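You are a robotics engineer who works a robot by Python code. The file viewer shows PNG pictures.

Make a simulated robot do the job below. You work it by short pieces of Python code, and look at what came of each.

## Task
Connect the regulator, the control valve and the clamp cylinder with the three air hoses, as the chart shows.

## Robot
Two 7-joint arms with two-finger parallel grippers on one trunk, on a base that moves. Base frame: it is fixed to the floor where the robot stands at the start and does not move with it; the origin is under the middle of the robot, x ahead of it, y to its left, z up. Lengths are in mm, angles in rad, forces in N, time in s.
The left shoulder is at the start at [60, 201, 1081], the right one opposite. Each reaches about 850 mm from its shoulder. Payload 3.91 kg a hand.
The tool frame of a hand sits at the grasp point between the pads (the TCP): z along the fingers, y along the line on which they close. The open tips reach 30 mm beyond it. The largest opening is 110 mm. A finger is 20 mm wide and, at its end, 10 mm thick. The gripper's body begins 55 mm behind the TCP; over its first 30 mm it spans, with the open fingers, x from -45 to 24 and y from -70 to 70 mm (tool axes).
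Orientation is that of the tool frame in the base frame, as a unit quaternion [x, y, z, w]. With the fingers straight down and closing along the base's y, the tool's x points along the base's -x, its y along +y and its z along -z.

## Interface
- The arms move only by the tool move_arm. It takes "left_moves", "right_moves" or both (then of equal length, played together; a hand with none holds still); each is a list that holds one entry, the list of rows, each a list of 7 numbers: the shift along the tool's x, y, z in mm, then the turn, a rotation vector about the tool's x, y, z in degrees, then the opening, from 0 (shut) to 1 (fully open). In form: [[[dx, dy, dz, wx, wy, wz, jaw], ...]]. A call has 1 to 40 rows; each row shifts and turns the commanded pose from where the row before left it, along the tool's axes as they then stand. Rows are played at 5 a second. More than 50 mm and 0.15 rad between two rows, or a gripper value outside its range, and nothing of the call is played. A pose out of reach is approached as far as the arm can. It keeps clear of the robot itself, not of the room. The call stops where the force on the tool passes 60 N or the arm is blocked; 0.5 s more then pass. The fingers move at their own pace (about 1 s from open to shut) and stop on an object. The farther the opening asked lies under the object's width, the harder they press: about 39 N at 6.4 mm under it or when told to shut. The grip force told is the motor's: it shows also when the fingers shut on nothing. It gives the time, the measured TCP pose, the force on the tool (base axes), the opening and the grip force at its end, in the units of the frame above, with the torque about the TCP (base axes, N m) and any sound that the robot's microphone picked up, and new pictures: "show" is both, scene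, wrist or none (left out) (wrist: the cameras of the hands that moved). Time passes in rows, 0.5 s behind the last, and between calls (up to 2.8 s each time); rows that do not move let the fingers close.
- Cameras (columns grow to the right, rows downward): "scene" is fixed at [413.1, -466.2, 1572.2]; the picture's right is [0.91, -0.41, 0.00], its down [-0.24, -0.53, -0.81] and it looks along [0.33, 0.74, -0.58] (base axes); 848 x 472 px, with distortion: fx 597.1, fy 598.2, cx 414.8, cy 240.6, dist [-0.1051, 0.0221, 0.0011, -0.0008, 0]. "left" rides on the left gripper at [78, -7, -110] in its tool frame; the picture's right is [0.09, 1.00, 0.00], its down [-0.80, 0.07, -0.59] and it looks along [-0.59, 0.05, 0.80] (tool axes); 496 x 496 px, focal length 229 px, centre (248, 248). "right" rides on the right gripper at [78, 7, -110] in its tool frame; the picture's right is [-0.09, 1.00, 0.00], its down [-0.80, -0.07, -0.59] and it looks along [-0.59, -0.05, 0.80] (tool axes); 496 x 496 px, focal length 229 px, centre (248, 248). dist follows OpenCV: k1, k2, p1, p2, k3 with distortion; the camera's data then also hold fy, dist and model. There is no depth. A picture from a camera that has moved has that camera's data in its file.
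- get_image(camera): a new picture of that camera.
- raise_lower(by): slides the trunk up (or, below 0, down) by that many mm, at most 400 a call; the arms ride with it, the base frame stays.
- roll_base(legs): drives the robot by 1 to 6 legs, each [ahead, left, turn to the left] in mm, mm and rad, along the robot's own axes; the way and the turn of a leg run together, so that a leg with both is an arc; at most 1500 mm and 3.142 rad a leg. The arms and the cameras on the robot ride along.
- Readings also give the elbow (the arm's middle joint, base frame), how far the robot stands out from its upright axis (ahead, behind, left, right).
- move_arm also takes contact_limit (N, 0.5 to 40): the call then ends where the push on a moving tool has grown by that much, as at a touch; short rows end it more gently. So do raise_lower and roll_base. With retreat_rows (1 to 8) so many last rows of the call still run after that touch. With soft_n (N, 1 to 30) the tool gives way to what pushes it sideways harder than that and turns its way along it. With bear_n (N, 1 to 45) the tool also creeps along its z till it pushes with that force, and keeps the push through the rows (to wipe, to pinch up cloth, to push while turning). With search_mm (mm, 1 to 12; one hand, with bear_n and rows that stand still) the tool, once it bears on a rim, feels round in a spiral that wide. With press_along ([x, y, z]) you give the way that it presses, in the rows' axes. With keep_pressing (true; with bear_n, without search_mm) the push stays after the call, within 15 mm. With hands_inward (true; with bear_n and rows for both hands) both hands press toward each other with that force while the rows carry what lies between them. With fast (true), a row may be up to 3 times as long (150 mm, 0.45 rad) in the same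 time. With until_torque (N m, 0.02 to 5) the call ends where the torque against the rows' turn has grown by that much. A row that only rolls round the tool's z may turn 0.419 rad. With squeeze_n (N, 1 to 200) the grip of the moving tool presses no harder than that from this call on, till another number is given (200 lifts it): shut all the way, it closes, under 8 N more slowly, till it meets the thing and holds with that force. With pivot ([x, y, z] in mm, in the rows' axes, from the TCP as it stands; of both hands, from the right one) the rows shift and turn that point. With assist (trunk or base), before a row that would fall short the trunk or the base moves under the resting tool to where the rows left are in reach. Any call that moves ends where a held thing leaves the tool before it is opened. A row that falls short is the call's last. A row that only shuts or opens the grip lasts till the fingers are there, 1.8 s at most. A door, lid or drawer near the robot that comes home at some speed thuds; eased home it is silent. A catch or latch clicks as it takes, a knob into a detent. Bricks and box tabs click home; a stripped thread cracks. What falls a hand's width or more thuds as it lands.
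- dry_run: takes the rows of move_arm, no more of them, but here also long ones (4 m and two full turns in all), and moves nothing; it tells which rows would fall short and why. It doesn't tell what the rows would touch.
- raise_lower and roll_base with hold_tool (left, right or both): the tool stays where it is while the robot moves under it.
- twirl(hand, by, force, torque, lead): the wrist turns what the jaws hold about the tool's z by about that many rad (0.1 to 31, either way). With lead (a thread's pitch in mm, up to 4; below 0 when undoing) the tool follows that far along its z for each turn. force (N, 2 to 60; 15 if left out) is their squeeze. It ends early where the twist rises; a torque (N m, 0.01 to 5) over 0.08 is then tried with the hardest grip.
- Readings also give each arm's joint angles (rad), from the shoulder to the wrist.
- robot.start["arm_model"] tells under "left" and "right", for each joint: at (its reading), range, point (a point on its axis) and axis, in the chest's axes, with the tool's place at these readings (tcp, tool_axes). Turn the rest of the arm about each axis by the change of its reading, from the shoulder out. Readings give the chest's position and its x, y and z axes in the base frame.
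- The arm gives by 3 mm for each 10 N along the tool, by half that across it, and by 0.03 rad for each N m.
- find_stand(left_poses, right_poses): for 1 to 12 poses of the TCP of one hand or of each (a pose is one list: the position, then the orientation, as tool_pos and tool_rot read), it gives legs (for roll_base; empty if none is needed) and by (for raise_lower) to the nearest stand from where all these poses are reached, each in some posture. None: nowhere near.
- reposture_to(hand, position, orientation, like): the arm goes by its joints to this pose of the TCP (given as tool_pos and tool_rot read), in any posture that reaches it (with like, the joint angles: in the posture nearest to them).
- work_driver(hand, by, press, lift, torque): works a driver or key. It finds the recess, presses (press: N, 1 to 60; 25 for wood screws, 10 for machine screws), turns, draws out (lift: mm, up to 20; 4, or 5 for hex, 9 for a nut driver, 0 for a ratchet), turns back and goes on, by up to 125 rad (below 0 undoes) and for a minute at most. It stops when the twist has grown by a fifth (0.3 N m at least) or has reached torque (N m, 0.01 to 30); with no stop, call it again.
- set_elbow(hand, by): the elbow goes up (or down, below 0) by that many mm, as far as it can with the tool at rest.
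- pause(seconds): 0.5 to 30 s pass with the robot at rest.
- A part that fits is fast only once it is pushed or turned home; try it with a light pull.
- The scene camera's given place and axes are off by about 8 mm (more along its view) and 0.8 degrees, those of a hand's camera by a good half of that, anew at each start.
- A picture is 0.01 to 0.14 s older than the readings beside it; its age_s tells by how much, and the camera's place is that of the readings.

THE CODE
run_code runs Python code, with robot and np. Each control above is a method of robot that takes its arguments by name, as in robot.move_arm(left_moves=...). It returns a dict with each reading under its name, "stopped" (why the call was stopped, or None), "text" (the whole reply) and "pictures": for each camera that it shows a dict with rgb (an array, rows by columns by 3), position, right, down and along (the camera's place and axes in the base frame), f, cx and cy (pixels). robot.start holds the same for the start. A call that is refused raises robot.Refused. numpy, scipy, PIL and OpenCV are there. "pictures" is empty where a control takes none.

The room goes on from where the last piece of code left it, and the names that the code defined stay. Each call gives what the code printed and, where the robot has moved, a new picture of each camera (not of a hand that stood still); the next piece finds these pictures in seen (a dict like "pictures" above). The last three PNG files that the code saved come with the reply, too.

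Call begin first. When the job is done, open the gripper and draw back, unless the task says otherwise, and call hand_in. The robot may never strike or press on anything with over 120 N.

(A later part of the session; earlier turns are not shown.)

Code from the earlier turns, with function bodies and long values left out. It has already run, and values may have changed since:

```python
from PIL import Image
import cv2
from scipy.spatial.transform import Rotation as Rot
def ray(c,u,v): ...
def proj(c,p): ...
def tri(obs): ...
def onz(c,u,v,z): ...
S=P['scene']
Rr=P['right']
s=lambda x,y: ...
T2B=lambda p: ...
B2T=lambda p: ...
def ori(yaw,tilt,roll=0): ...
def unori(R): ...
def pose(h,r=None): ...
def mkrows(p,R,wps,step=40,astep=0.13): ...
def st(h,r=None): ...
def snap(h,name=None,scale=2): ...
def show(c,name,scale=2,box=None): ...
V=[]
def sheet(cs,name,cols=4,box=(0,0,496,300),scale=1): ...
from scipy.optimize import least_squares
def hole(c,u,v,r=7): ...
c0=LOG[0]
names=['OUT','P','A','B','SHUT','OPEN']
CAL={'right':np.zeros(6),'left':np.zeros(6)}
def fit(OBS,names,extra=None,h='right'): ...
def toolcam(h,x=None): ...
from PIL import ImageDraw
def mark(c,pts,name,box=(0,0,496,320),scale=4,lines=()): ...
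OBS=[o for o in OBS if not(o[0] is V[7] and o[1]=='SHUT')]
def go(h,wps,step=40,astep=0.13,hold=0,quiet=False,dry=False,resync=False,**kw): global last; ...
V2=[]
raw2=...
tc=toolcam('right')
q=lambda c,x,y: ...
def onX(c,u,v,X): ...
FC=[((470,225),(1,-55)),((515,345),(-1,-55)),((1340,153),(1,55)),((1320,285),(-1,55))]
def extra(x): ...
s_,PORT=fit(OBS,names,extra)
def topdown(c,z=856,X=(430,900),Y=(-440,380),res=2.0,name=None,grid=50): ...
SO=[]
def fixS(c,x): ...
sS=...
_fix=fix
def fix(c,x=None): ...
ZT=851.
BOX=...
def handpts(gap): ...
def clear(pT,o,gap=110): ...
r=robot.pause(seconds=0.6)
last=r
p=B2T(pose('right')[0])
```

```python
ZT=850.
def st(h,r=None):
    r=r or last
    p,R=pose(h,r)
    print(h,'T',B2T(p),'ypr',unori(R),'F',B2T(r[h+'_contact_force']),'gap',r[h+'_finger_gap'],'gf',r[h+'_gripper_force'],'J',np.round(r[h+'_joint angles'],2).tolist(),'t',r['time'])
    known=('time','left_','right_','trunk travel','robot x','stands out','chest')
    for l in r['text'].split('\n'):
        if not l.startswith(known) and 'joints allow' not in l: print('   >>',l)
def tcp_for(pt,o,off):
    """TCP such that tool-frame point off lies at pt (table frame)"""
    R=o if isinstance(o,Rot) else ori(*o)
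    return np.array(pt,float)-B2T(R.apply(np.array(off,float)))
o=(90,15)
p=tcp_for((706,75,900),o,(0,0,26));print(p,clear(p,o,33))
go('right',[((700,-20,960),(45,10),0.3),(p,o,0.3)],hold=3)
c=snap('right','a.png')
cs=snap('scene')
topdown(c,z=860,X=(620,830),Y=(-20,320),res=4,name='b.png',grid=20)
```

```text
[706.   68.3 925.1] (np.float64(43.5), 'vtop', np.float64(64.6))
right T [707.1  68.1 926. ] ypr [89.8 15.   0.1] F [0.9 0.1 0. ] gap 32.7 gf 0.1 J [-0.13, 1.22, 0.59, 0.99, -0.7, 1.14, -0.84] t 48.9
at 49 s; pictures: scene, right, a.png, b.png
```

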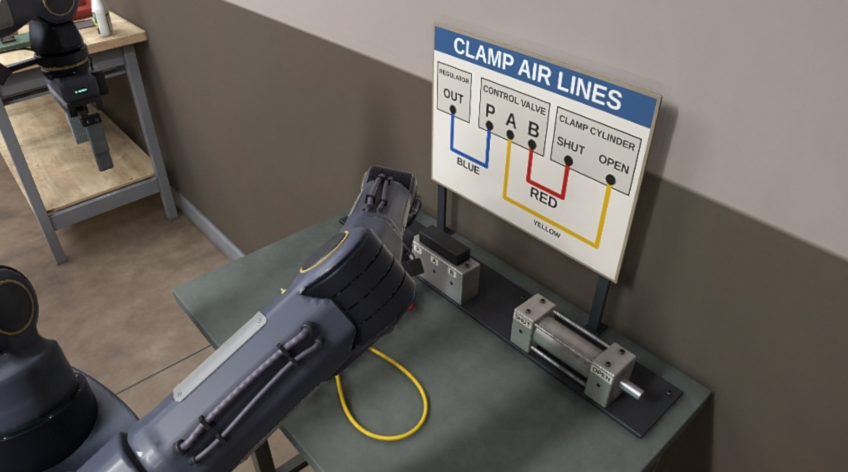

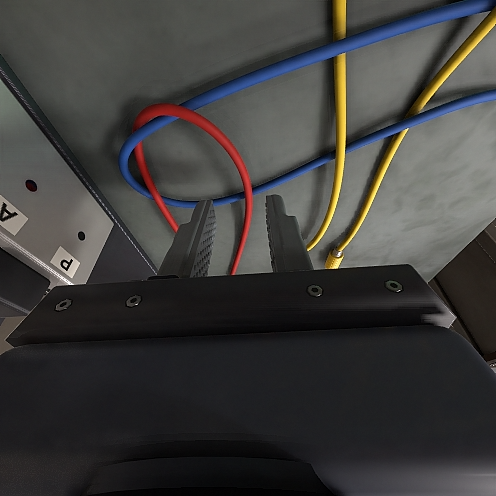

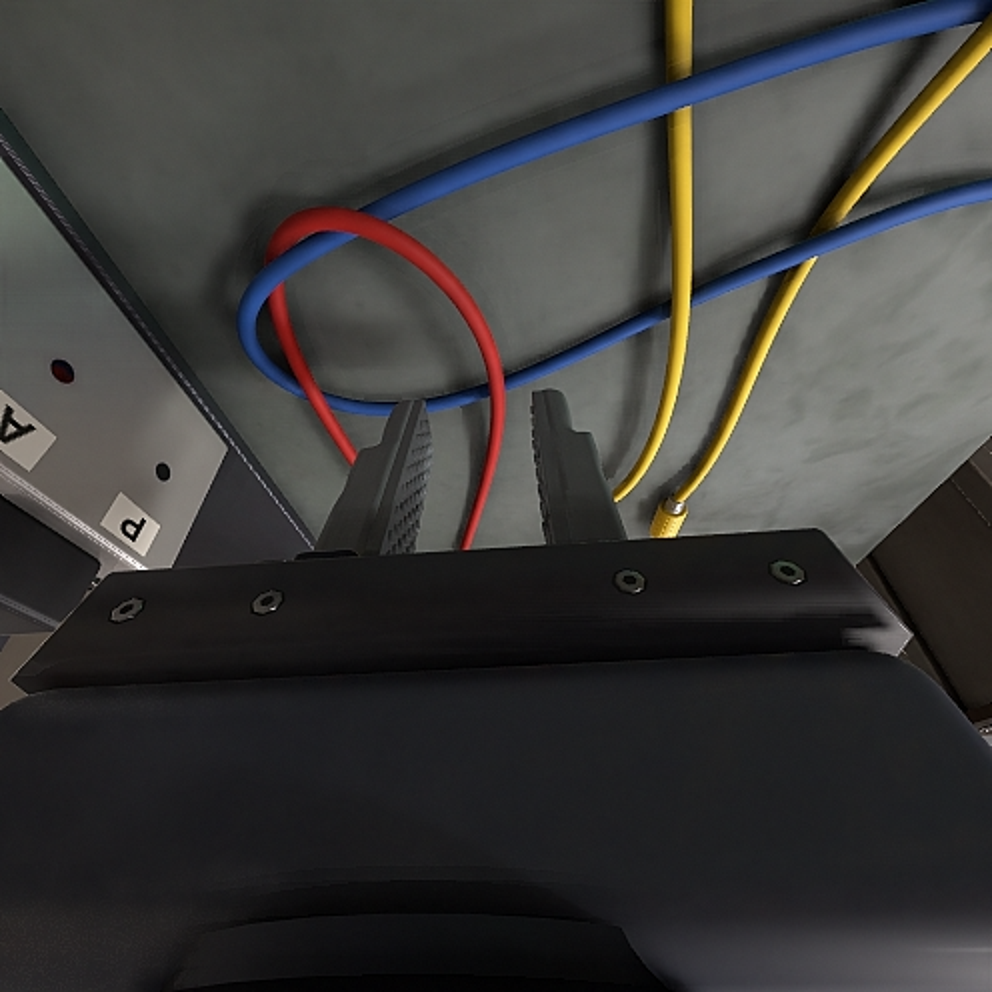

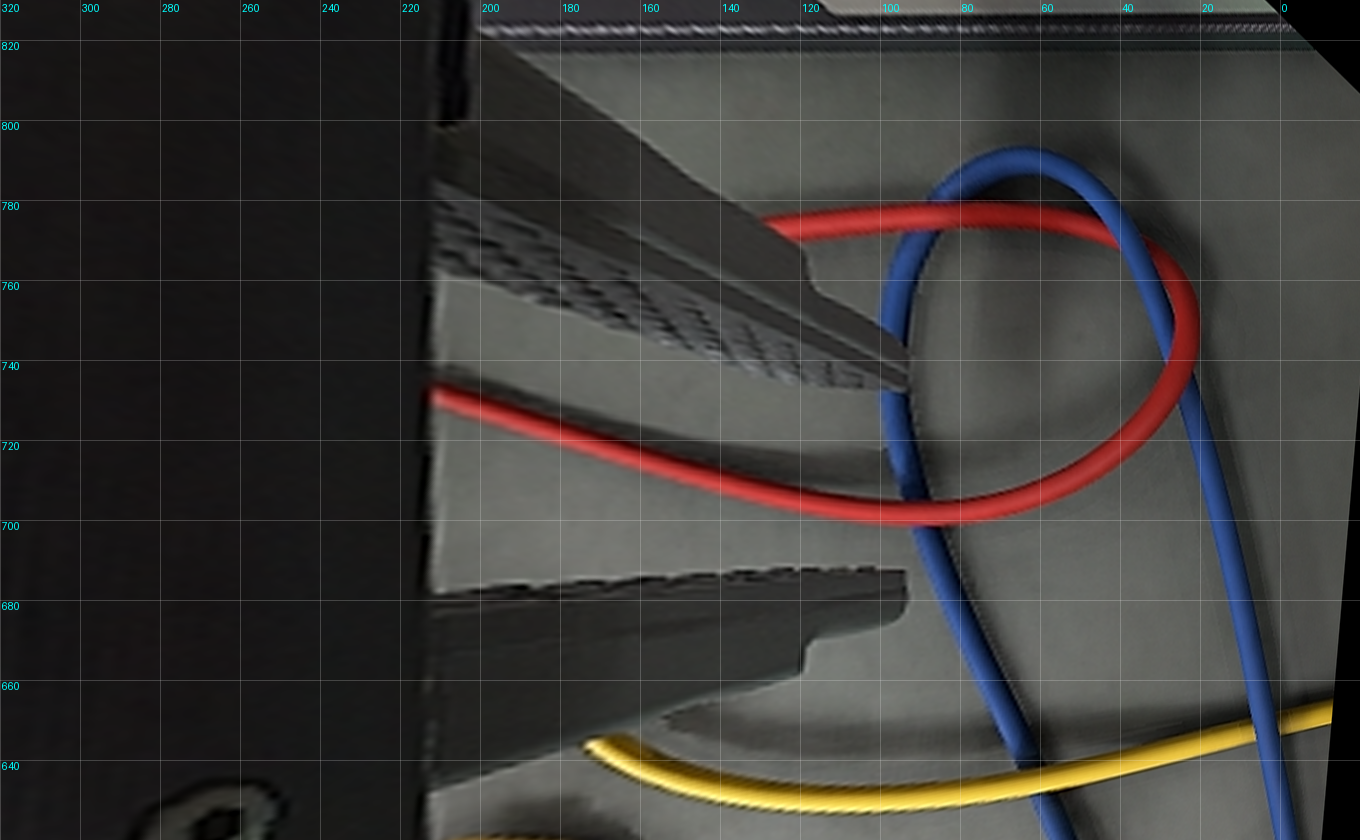

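```python
o=(100,15)
p=tcp_for((706,62,856),o,(0,0,27));p[2]=884;print(p,clear(p,o,26))
go('right',[(p+[0,0,25],o,0.24),(p,o,0.24)],step=10,hold=2,contact_limit=6)
go('right',[(p,o,0.0)],hold=4,squeeze_n=12)
c1=snap('right')
go('right',[(p+[0,-10,18],o),(p+[5,-120,18],o)],step=12,hold=2)
c2=snap('right');sheet([c1,c2],'a.png',2,scale=2)
```

```text
[707.2  55.1 884. ] (np.float64(2.4), 'valve', np.float64(42.4))
right T [707.5  55.1 883.6] ypr [99.9 15.2 -0.1] F [ 0.3 -0.7 -0.1] gap 26.1 gf 0.1 J [-0.08, 1.29, 0.6, 0.97, -0.73, 1.13, -1.06] t 51.3
right T [707.2  55.6 883.1] ypr [99.9 15.3 -0. ] F [ 0.4  0.2 -0.6] gap 5.1 gf 13.8 J [-0.08, 1.29, 0.6, 0.97, -0.72, 1.13, -1.06] t 53.9
right T [712.7 -66.4 902.6] ypr [99.9 15.3 -0. ] F [0.5 0.3 0.1] gap 5.1 gf 13.5 J [0.16, 1.13, 0.63, 1.13, -0.71, 1.15, -1.22] t 56.8
at 57 s; pictures: scene, right, a.png
```

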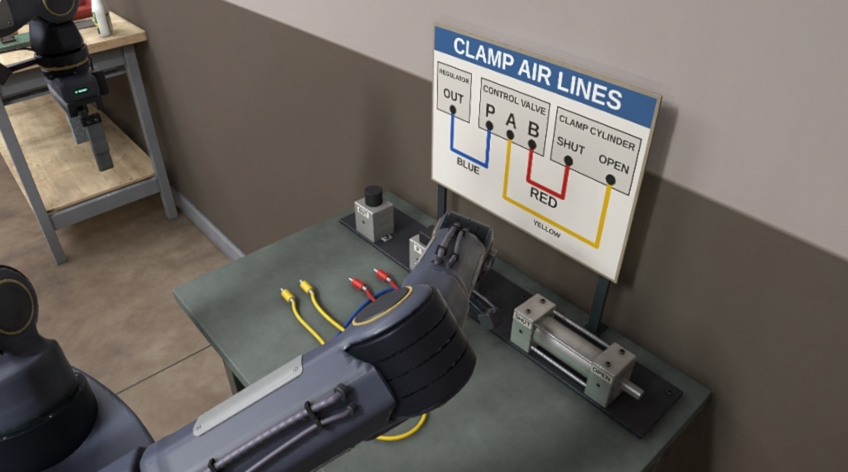

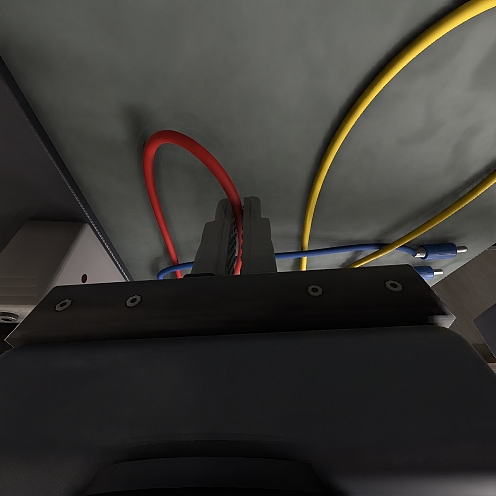

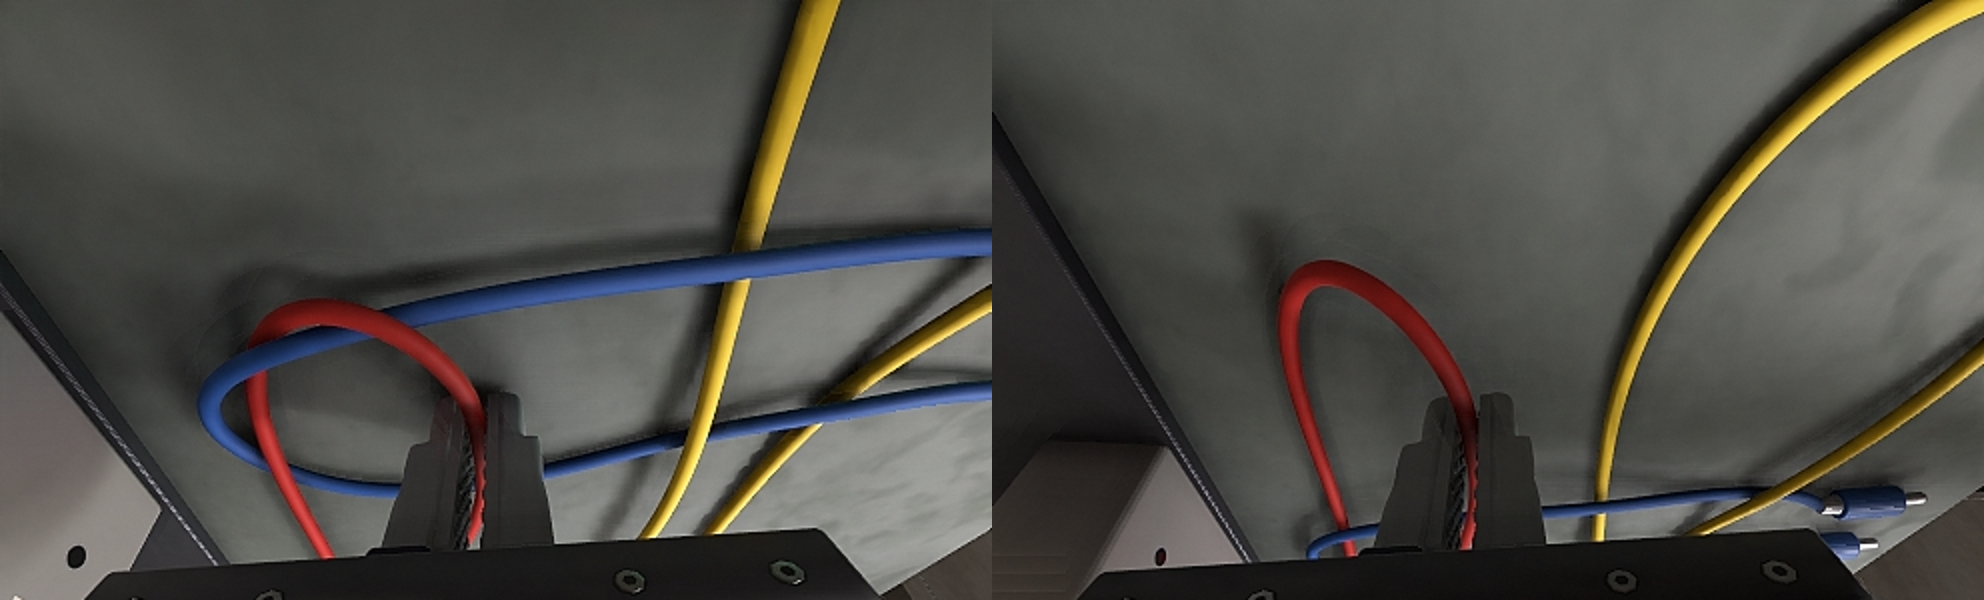

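```python
go('left',[((650,190,1020),(-85,12),1.0)],hold=2)
l0=snap('left')
go('right',[(p+[5,-170,18],o)],step=10,hold=2)
l1=snap('left')
go('right',[(p+[5,-210,18],o)],step=8,hold=2)
l2=snap('left')
sheet([l0,l1,l2,snap('right')],'a.png',2,scale=2)
```

```text
left T [ 650.7  190.3 1023. ] ypr [-84.7  12.3  -0.1] F [ 0.4 -0.8  0.1] gap 109.9 gf 0.0 J [0.37, 0.68, 0.67, 1.42, -0.57, 1.23, -1.08] t 60.6
right T [ 712.2 -114.6  901.8] ypr [99.9 15.3 -0. ] F [-1.  -0.4 -0.4] gap 5.1 gf 13.3 J [0.25, 1.08, 0.63, 1.16, -0.7, 1.15, -1.3] t 62.1
right T [ 712.8 -155.5  902. ] ypr [99.9 15.3 -0. ] F [0.8 1.2 0.2] gap 5.1 gf 13.5 J [0.32, 1.06, 0.65, 1.17, -0.7, 1.18, -1.36] t 64.0
at 64 s; pictures: scene, right, left, a.png
```

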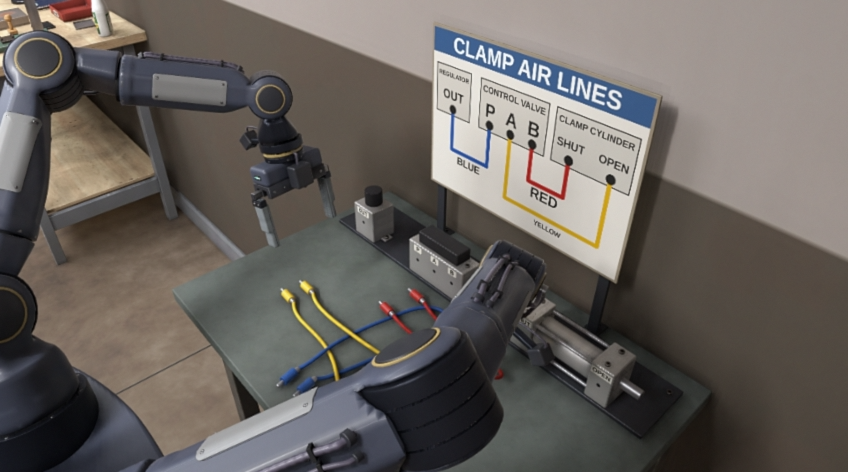

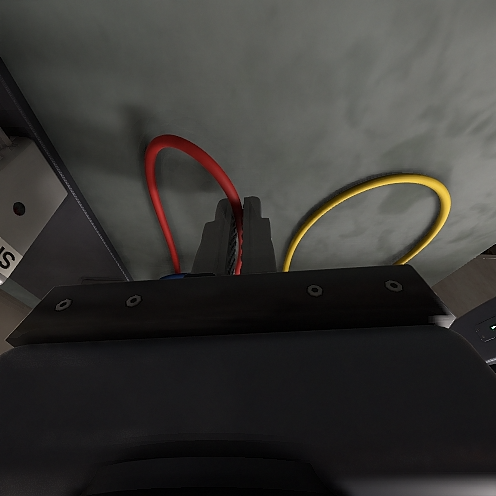

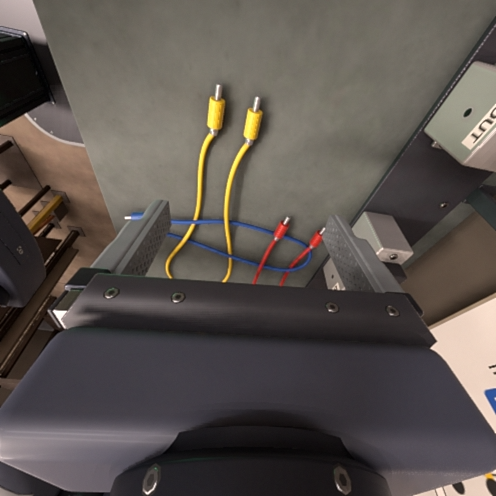

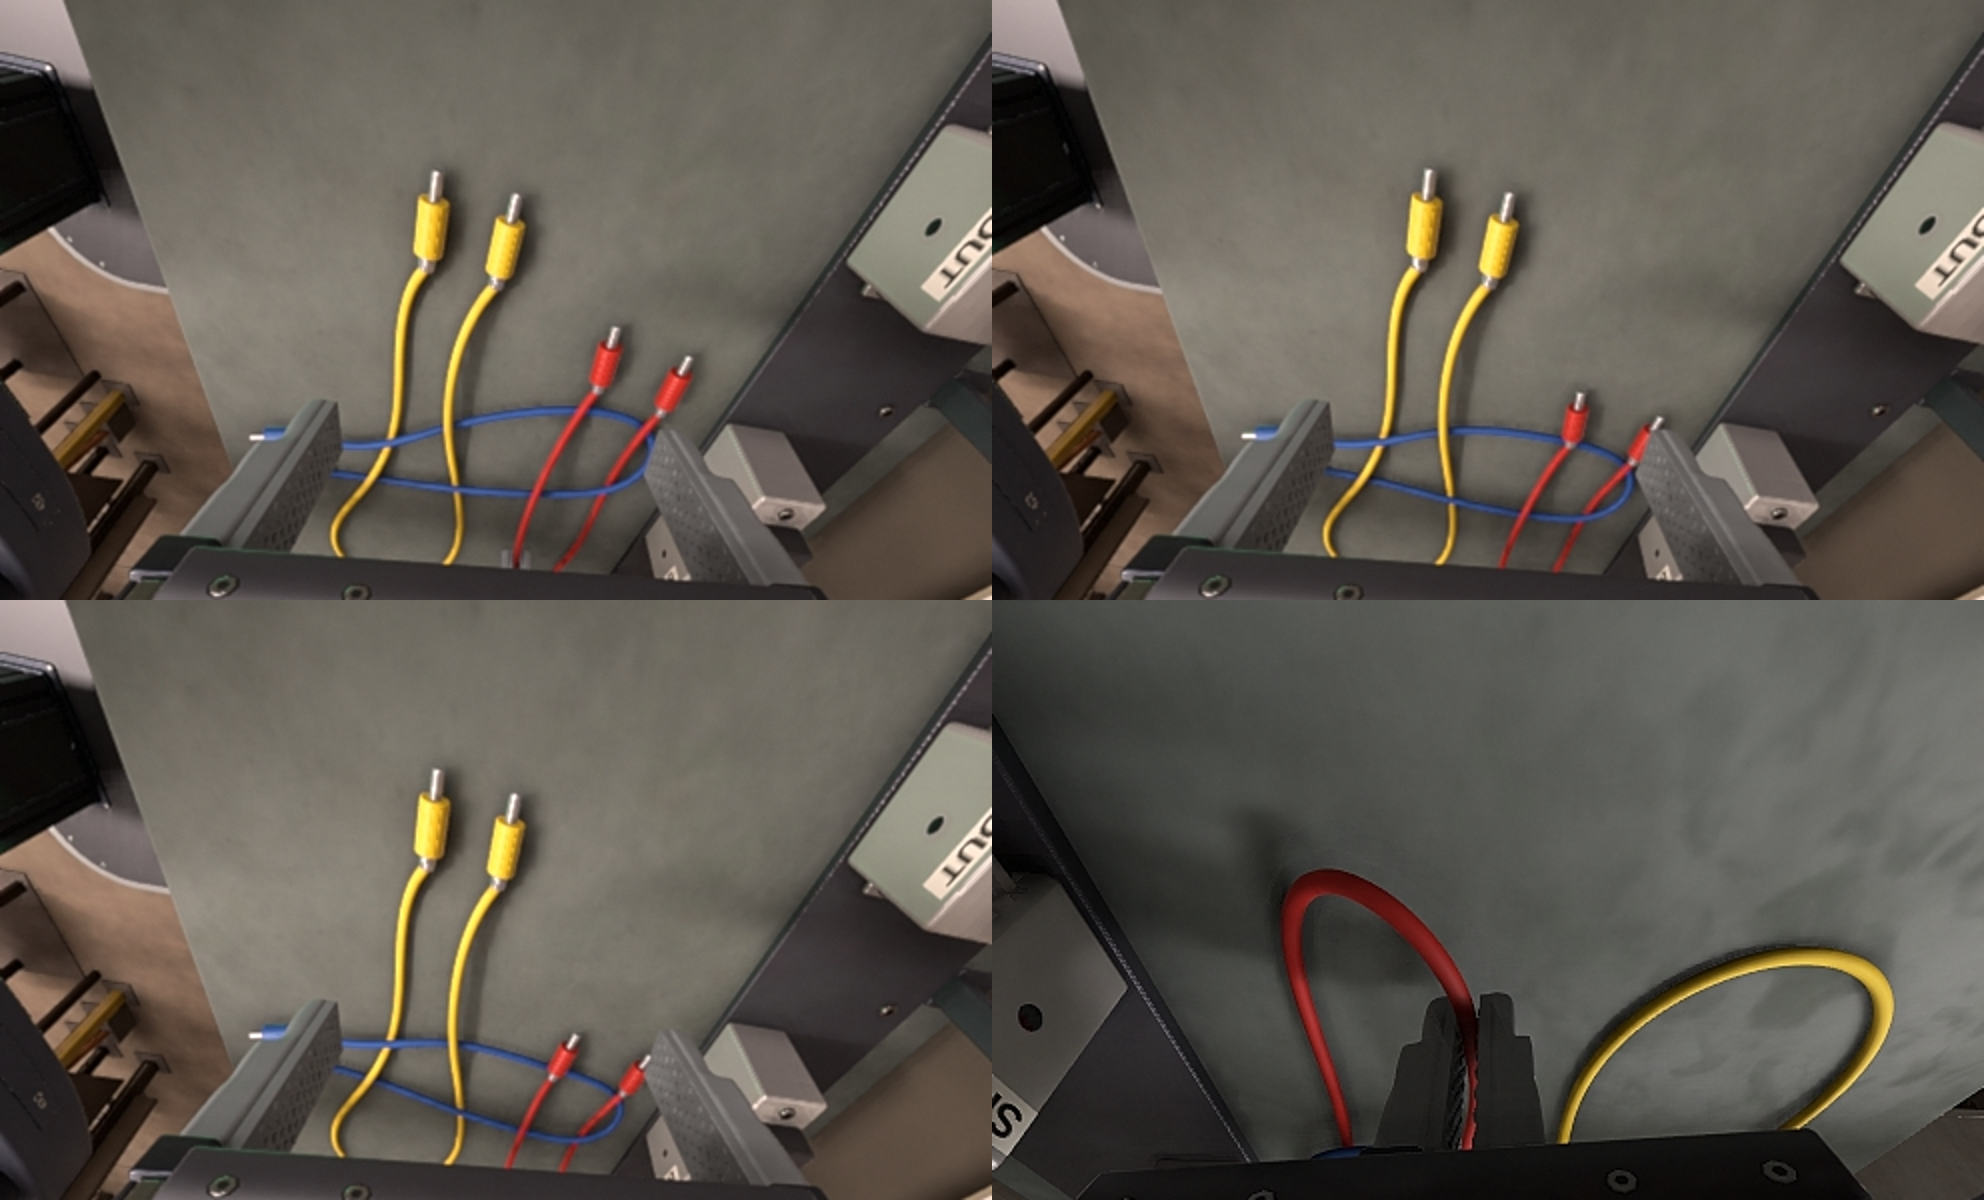

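```python
go('left',[((680,110,990),(-88,15),1.0)],hold=2)
l0=snap('left')
go('right',[(p+[5,-195,70],(100,35))],step=10,astep=0.05,hold=2)
l1=snap('left')
go('right',[(p+[5,-185,110],(100,40))],step=8,hold=2)
l2=snap('left')
sheet([l0,l1,l2,snap('right')],'a.png',2,scale=2)
```

```text
left T [681.4 106.4 992.5] ypr [-88.1  15.1   0.1] F [-0.1  0.7  0.4] gap 109.9 gf 0.1 J [0.21, 0.85, 0.65, 1.31, -0.61, 1.18, -1.02] t 65.1
right T [ 711.8 -139.5  953.5] ypr [99.9 35.1 -0.3] F [0.  0.4 0.7] gap 5.1 gf 13.6 J [0.44, 1.08, 0.82, 1.09, -0.46, 1.28, -1.5] t 67.0
right T [ 712.5 -131.8  992.2] ypr [99.9 40.1 -0.1] F [ 0.9 -0.2 -0.1] gap 5.1 gf 13.7 J [0.44, 1.05, 0.87, 1.04, -0.39, 1.34, -1.49] t 68.8
at 69 s; pictures: scene, right, left, a.png
```

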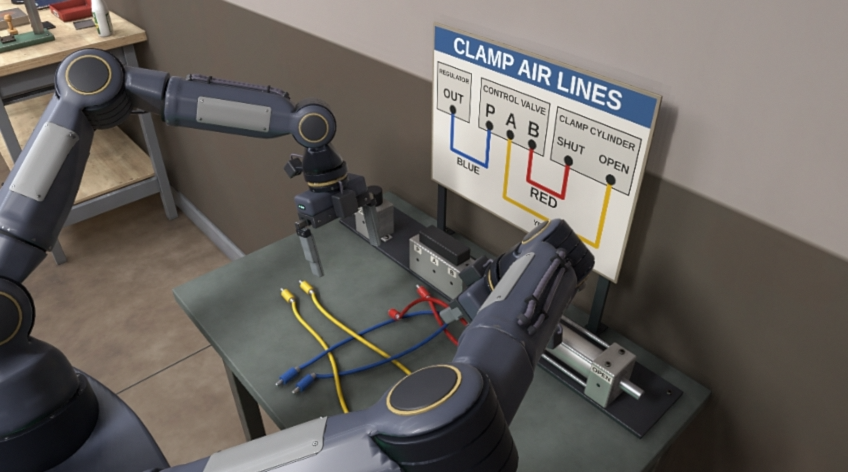

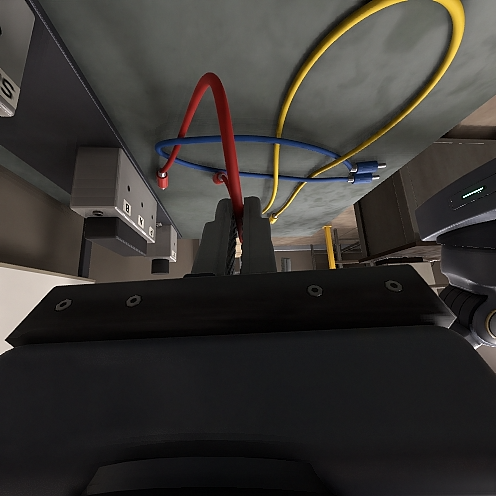

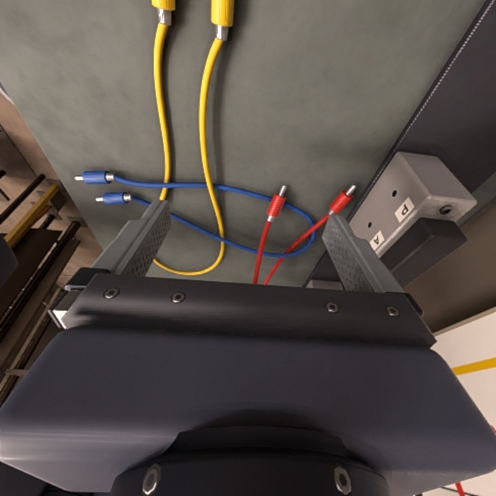

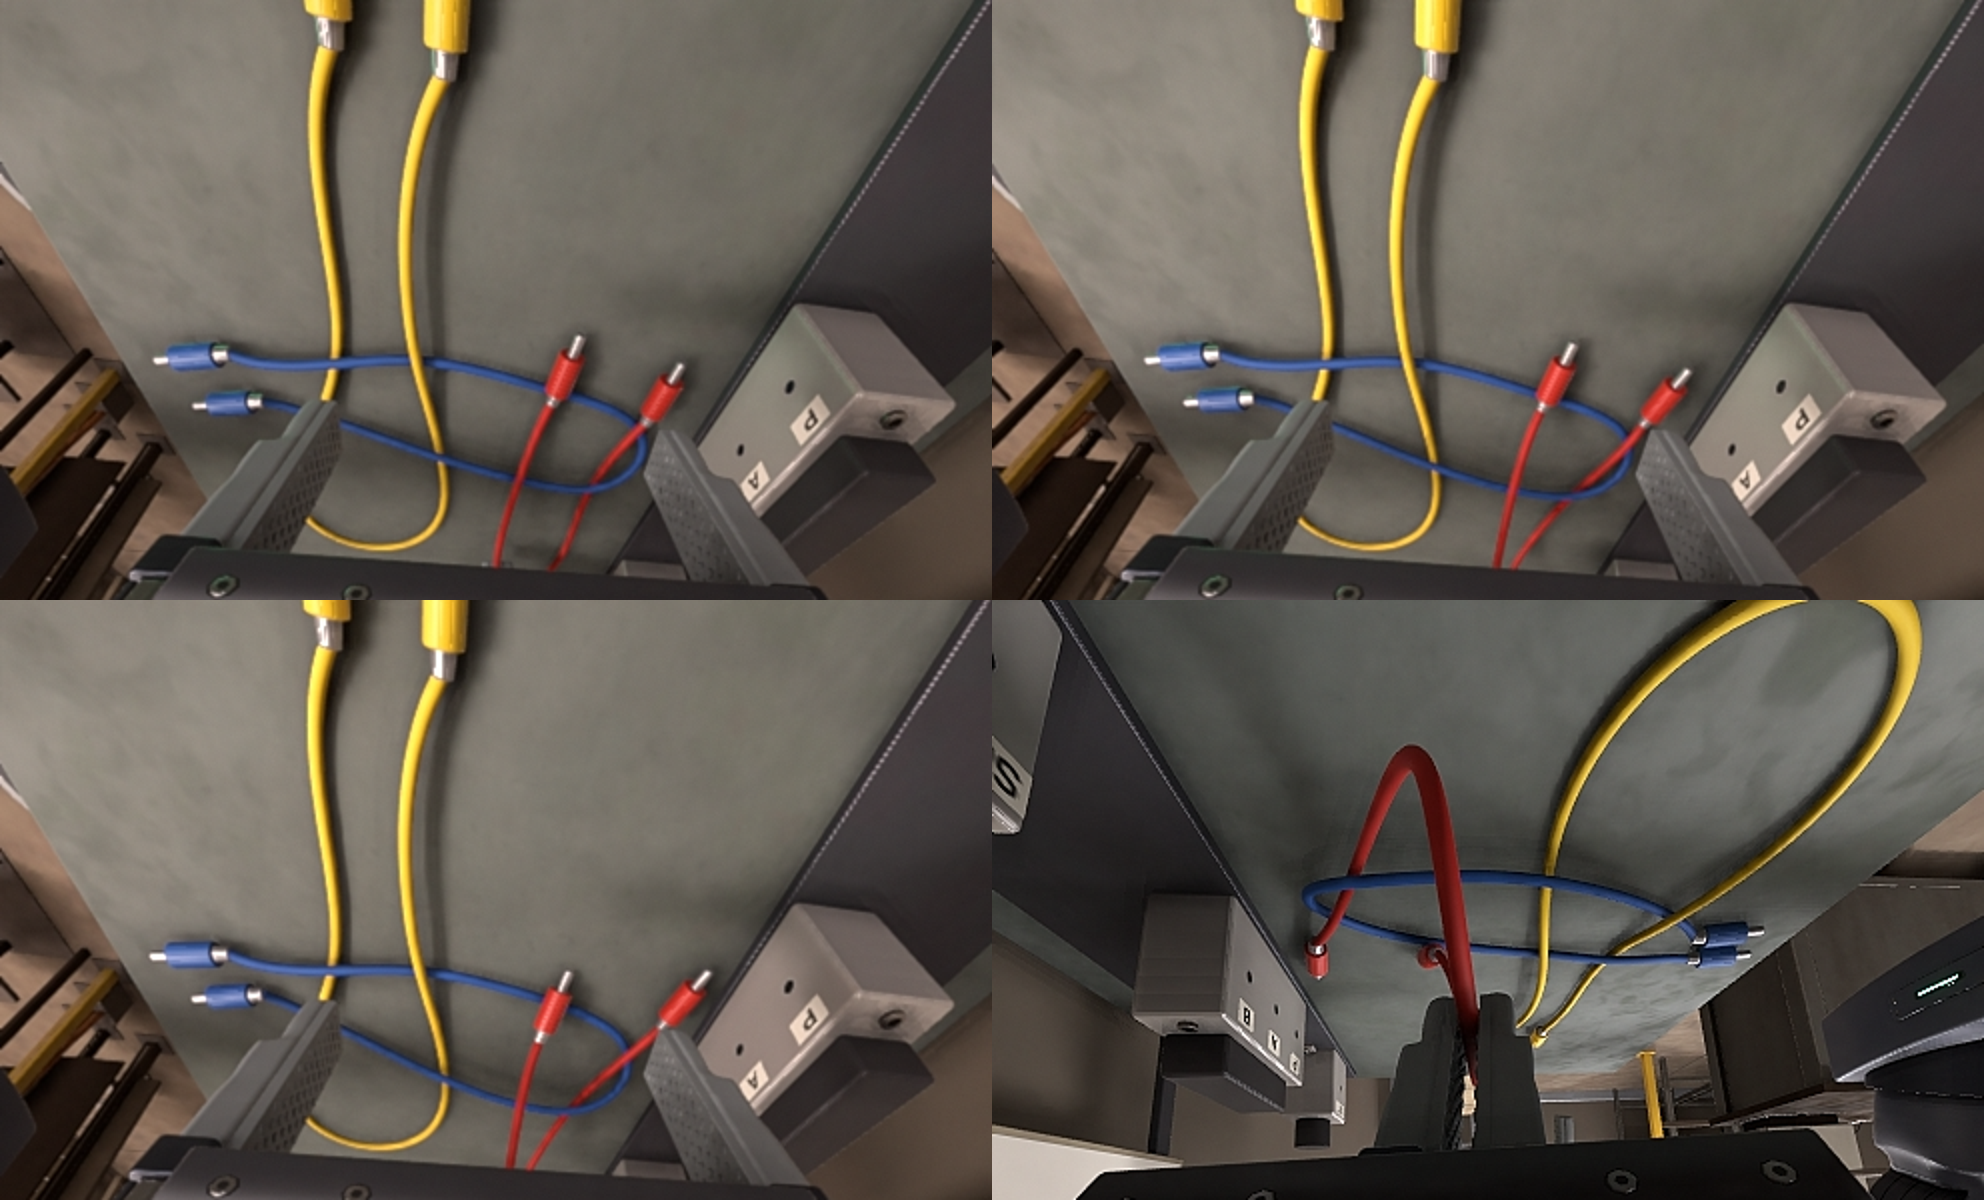

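```python
ims=[]
for d,t in [((0,-195,150),30),((-5,-205,190),15),((-5,-225,215),5)]:
    go('right',[(p+d,(100,t))],step=8,astep=0.05,hold=2)
    ims+=[snap('left'),snap('right')]
sheet(ims,'a.png',2,scale=2)
```

```text
right T [ 706.5 -138.6 1033.1] ypr [99.9 30.1 -0.1] F [ 0.2  1.  -0.8] gap 5.1 gf 13.3 J [0.37, 0.95, 0.85, 1.06, -0.48, 1.41, -1.4] t 70.6
right T [ 702.1 -149.3 1071.9] ypr [99.8 14.9  0. ] F [-0.1 -0.7  0.5] gap 5.1 gf 13.5 J [0.23, 0.85, 0.75, 1.03, -0.61, 1.52, -1.32] t 72.7
right T [ 702.2 -170.9 1098.3] ypr [99.8  4.8  0.1] F [0.1 0.4 0. ] gap 5.1 gf 13.4 J [0.15, 0.8, 0.69, 0.99, -0.71, 1.61, -1.32] t 75.3
at 76 s; pictures: scene, right, a.png
```

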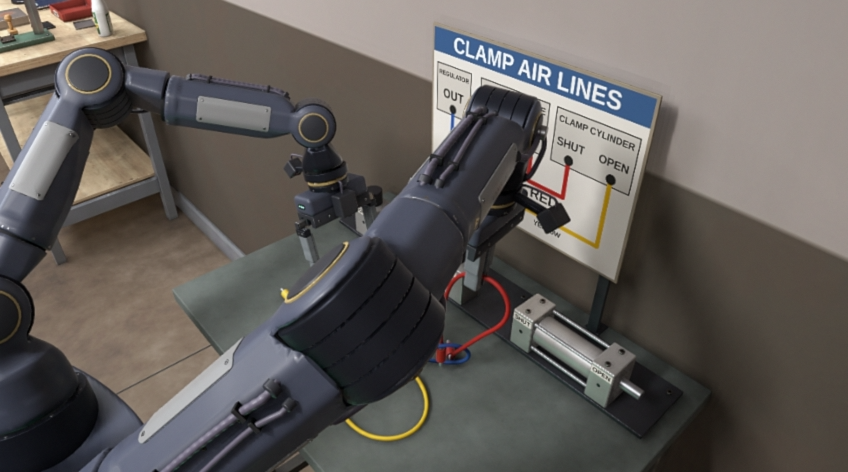

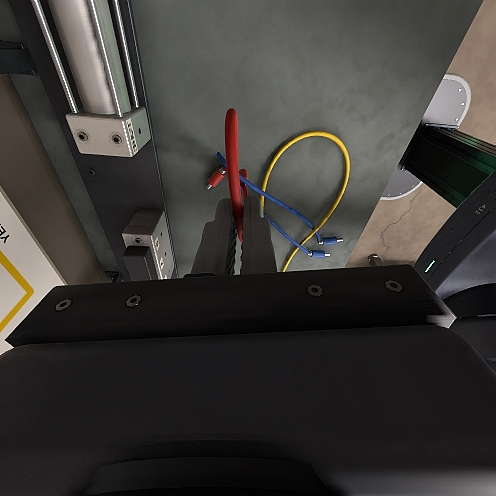

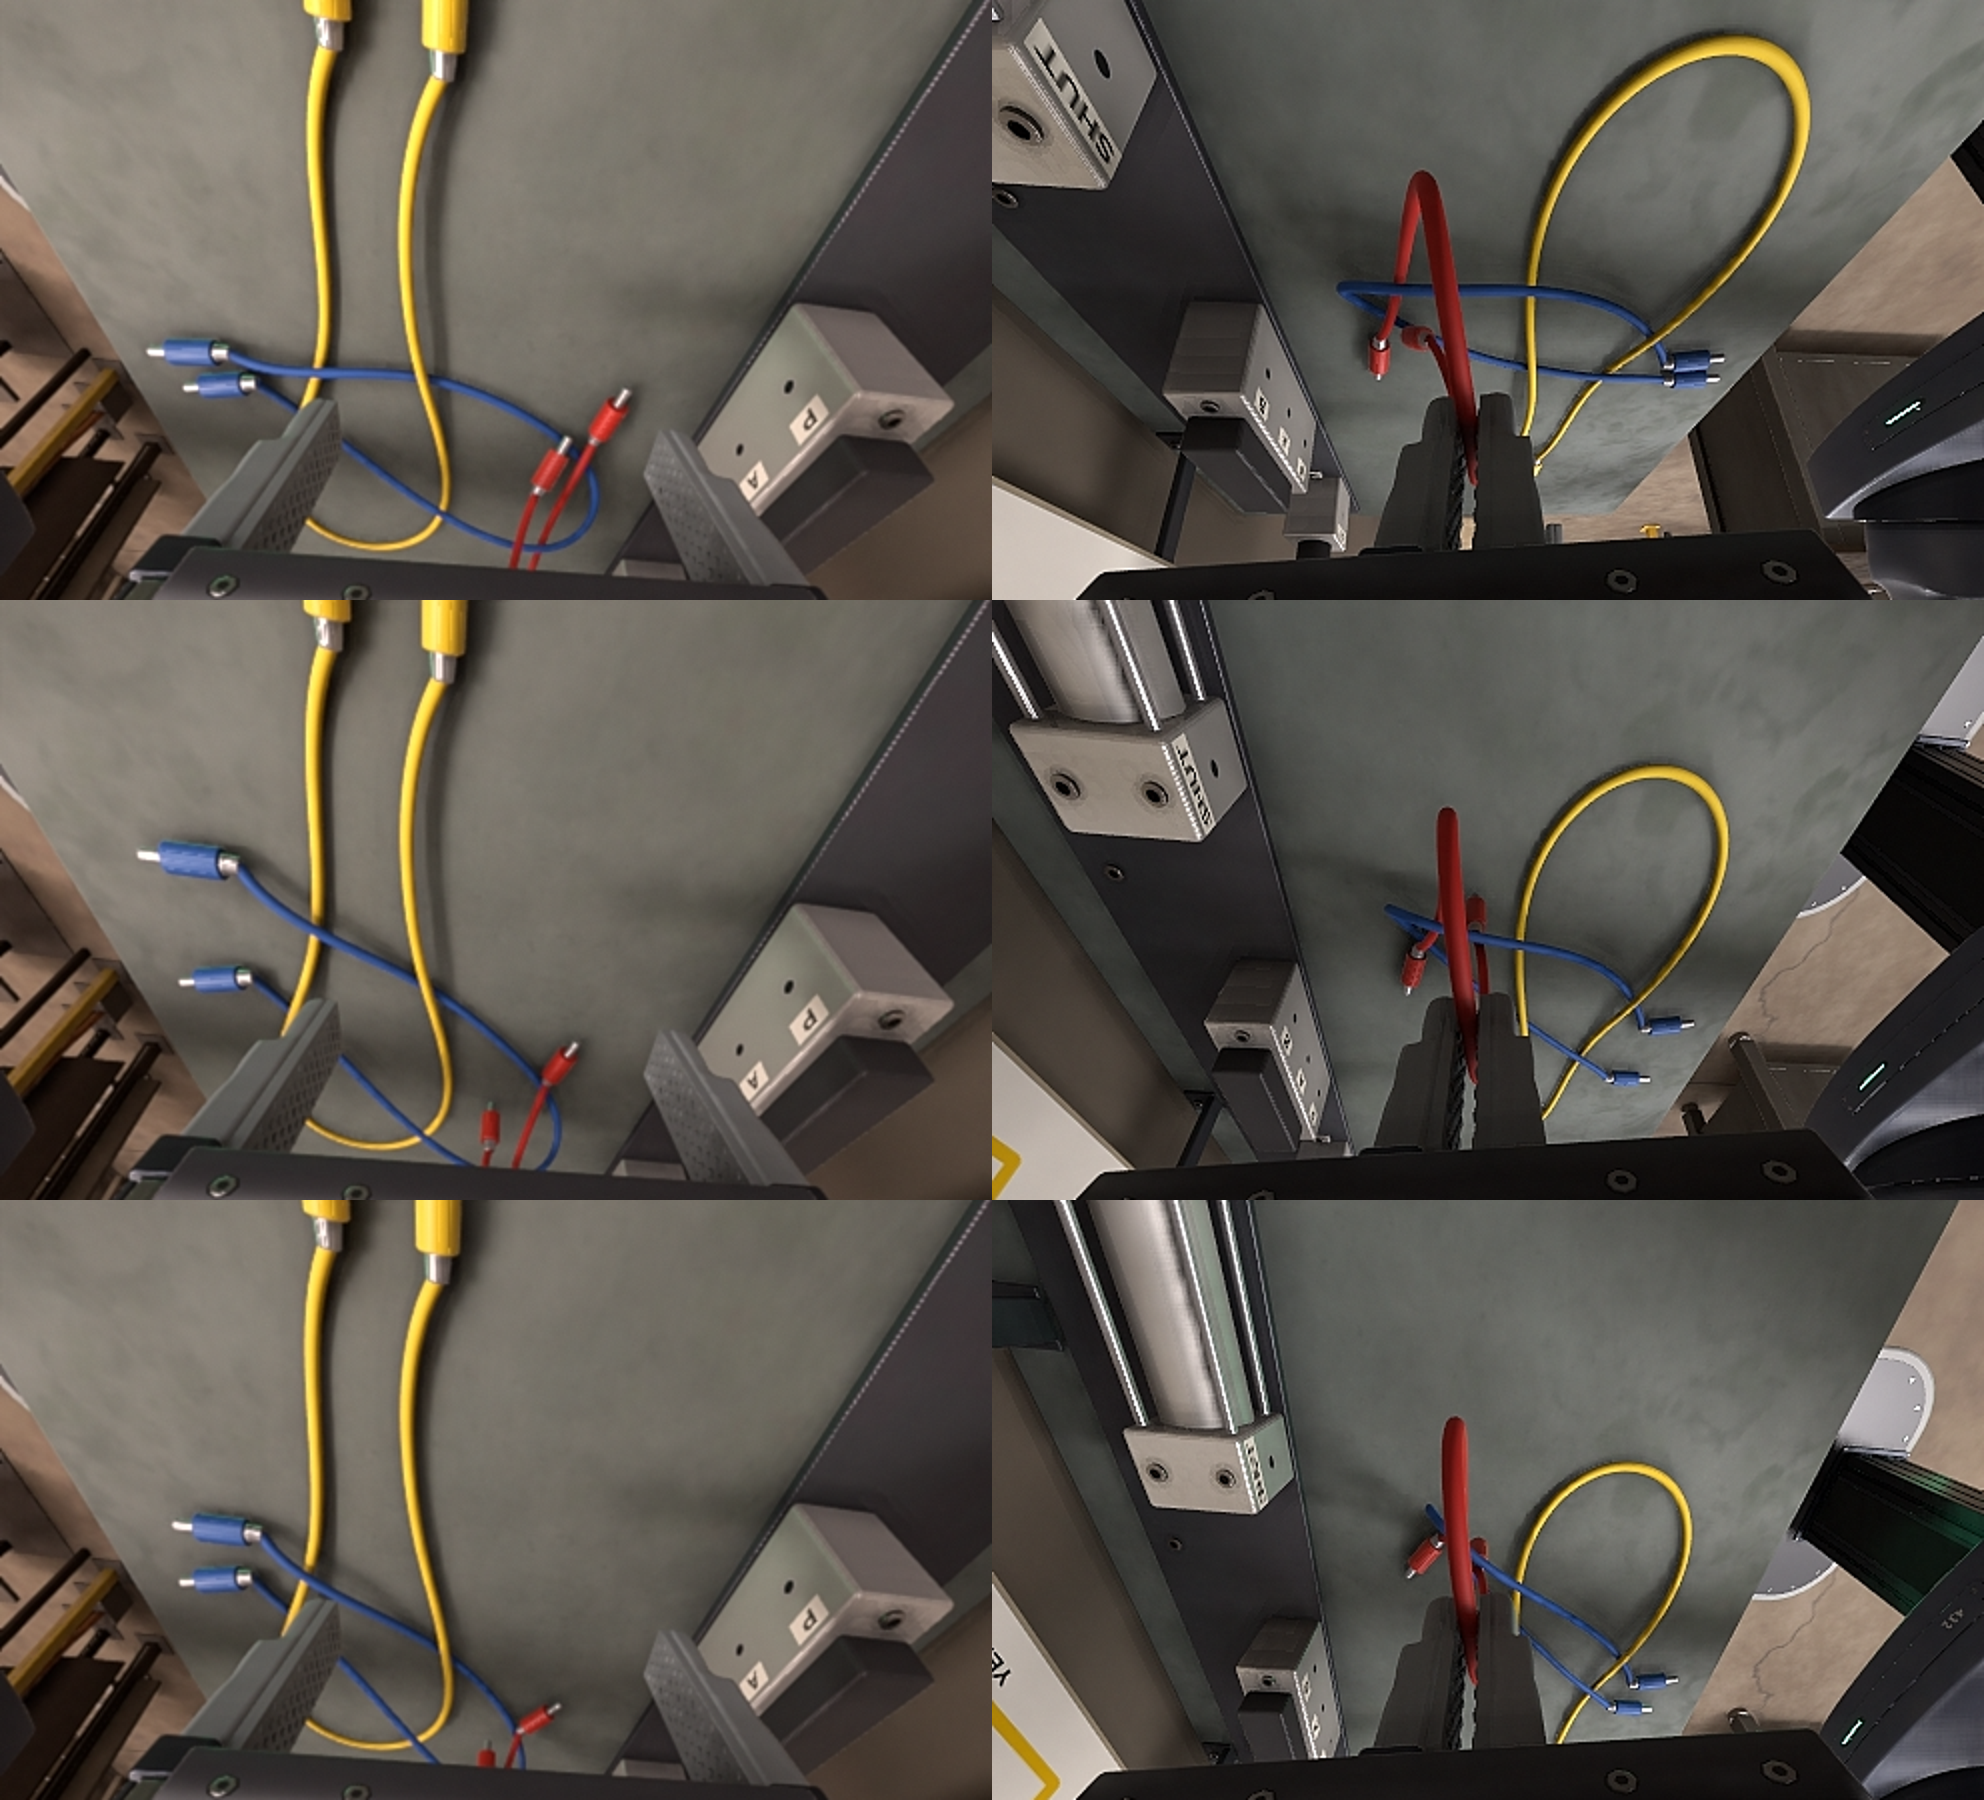

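```python
go('left',[((690,50,960),(-90,25),1.0)],hold=2)
l0=snap('left');r0=snap('right');s0=snap('scene')
show(l0,'a.png',4,(100,100,420,300));show(r0,'b.png',6,(170,90,370,290));show(s0,'c.png',6,(400,260,540,400))
```

```text
left T [691.3  48.8 963.2] ypr [-90.   25.1  -0.3] F [ 1.4 -0.6  0.2] gap 109.9 gf 0.0 J [0.2, 0.99, 0.69, 1.27, -0.55, 1.06, -1.06] t 76.7
at 77 s; pictures: scene, left, a.png, b.png, c.png
```

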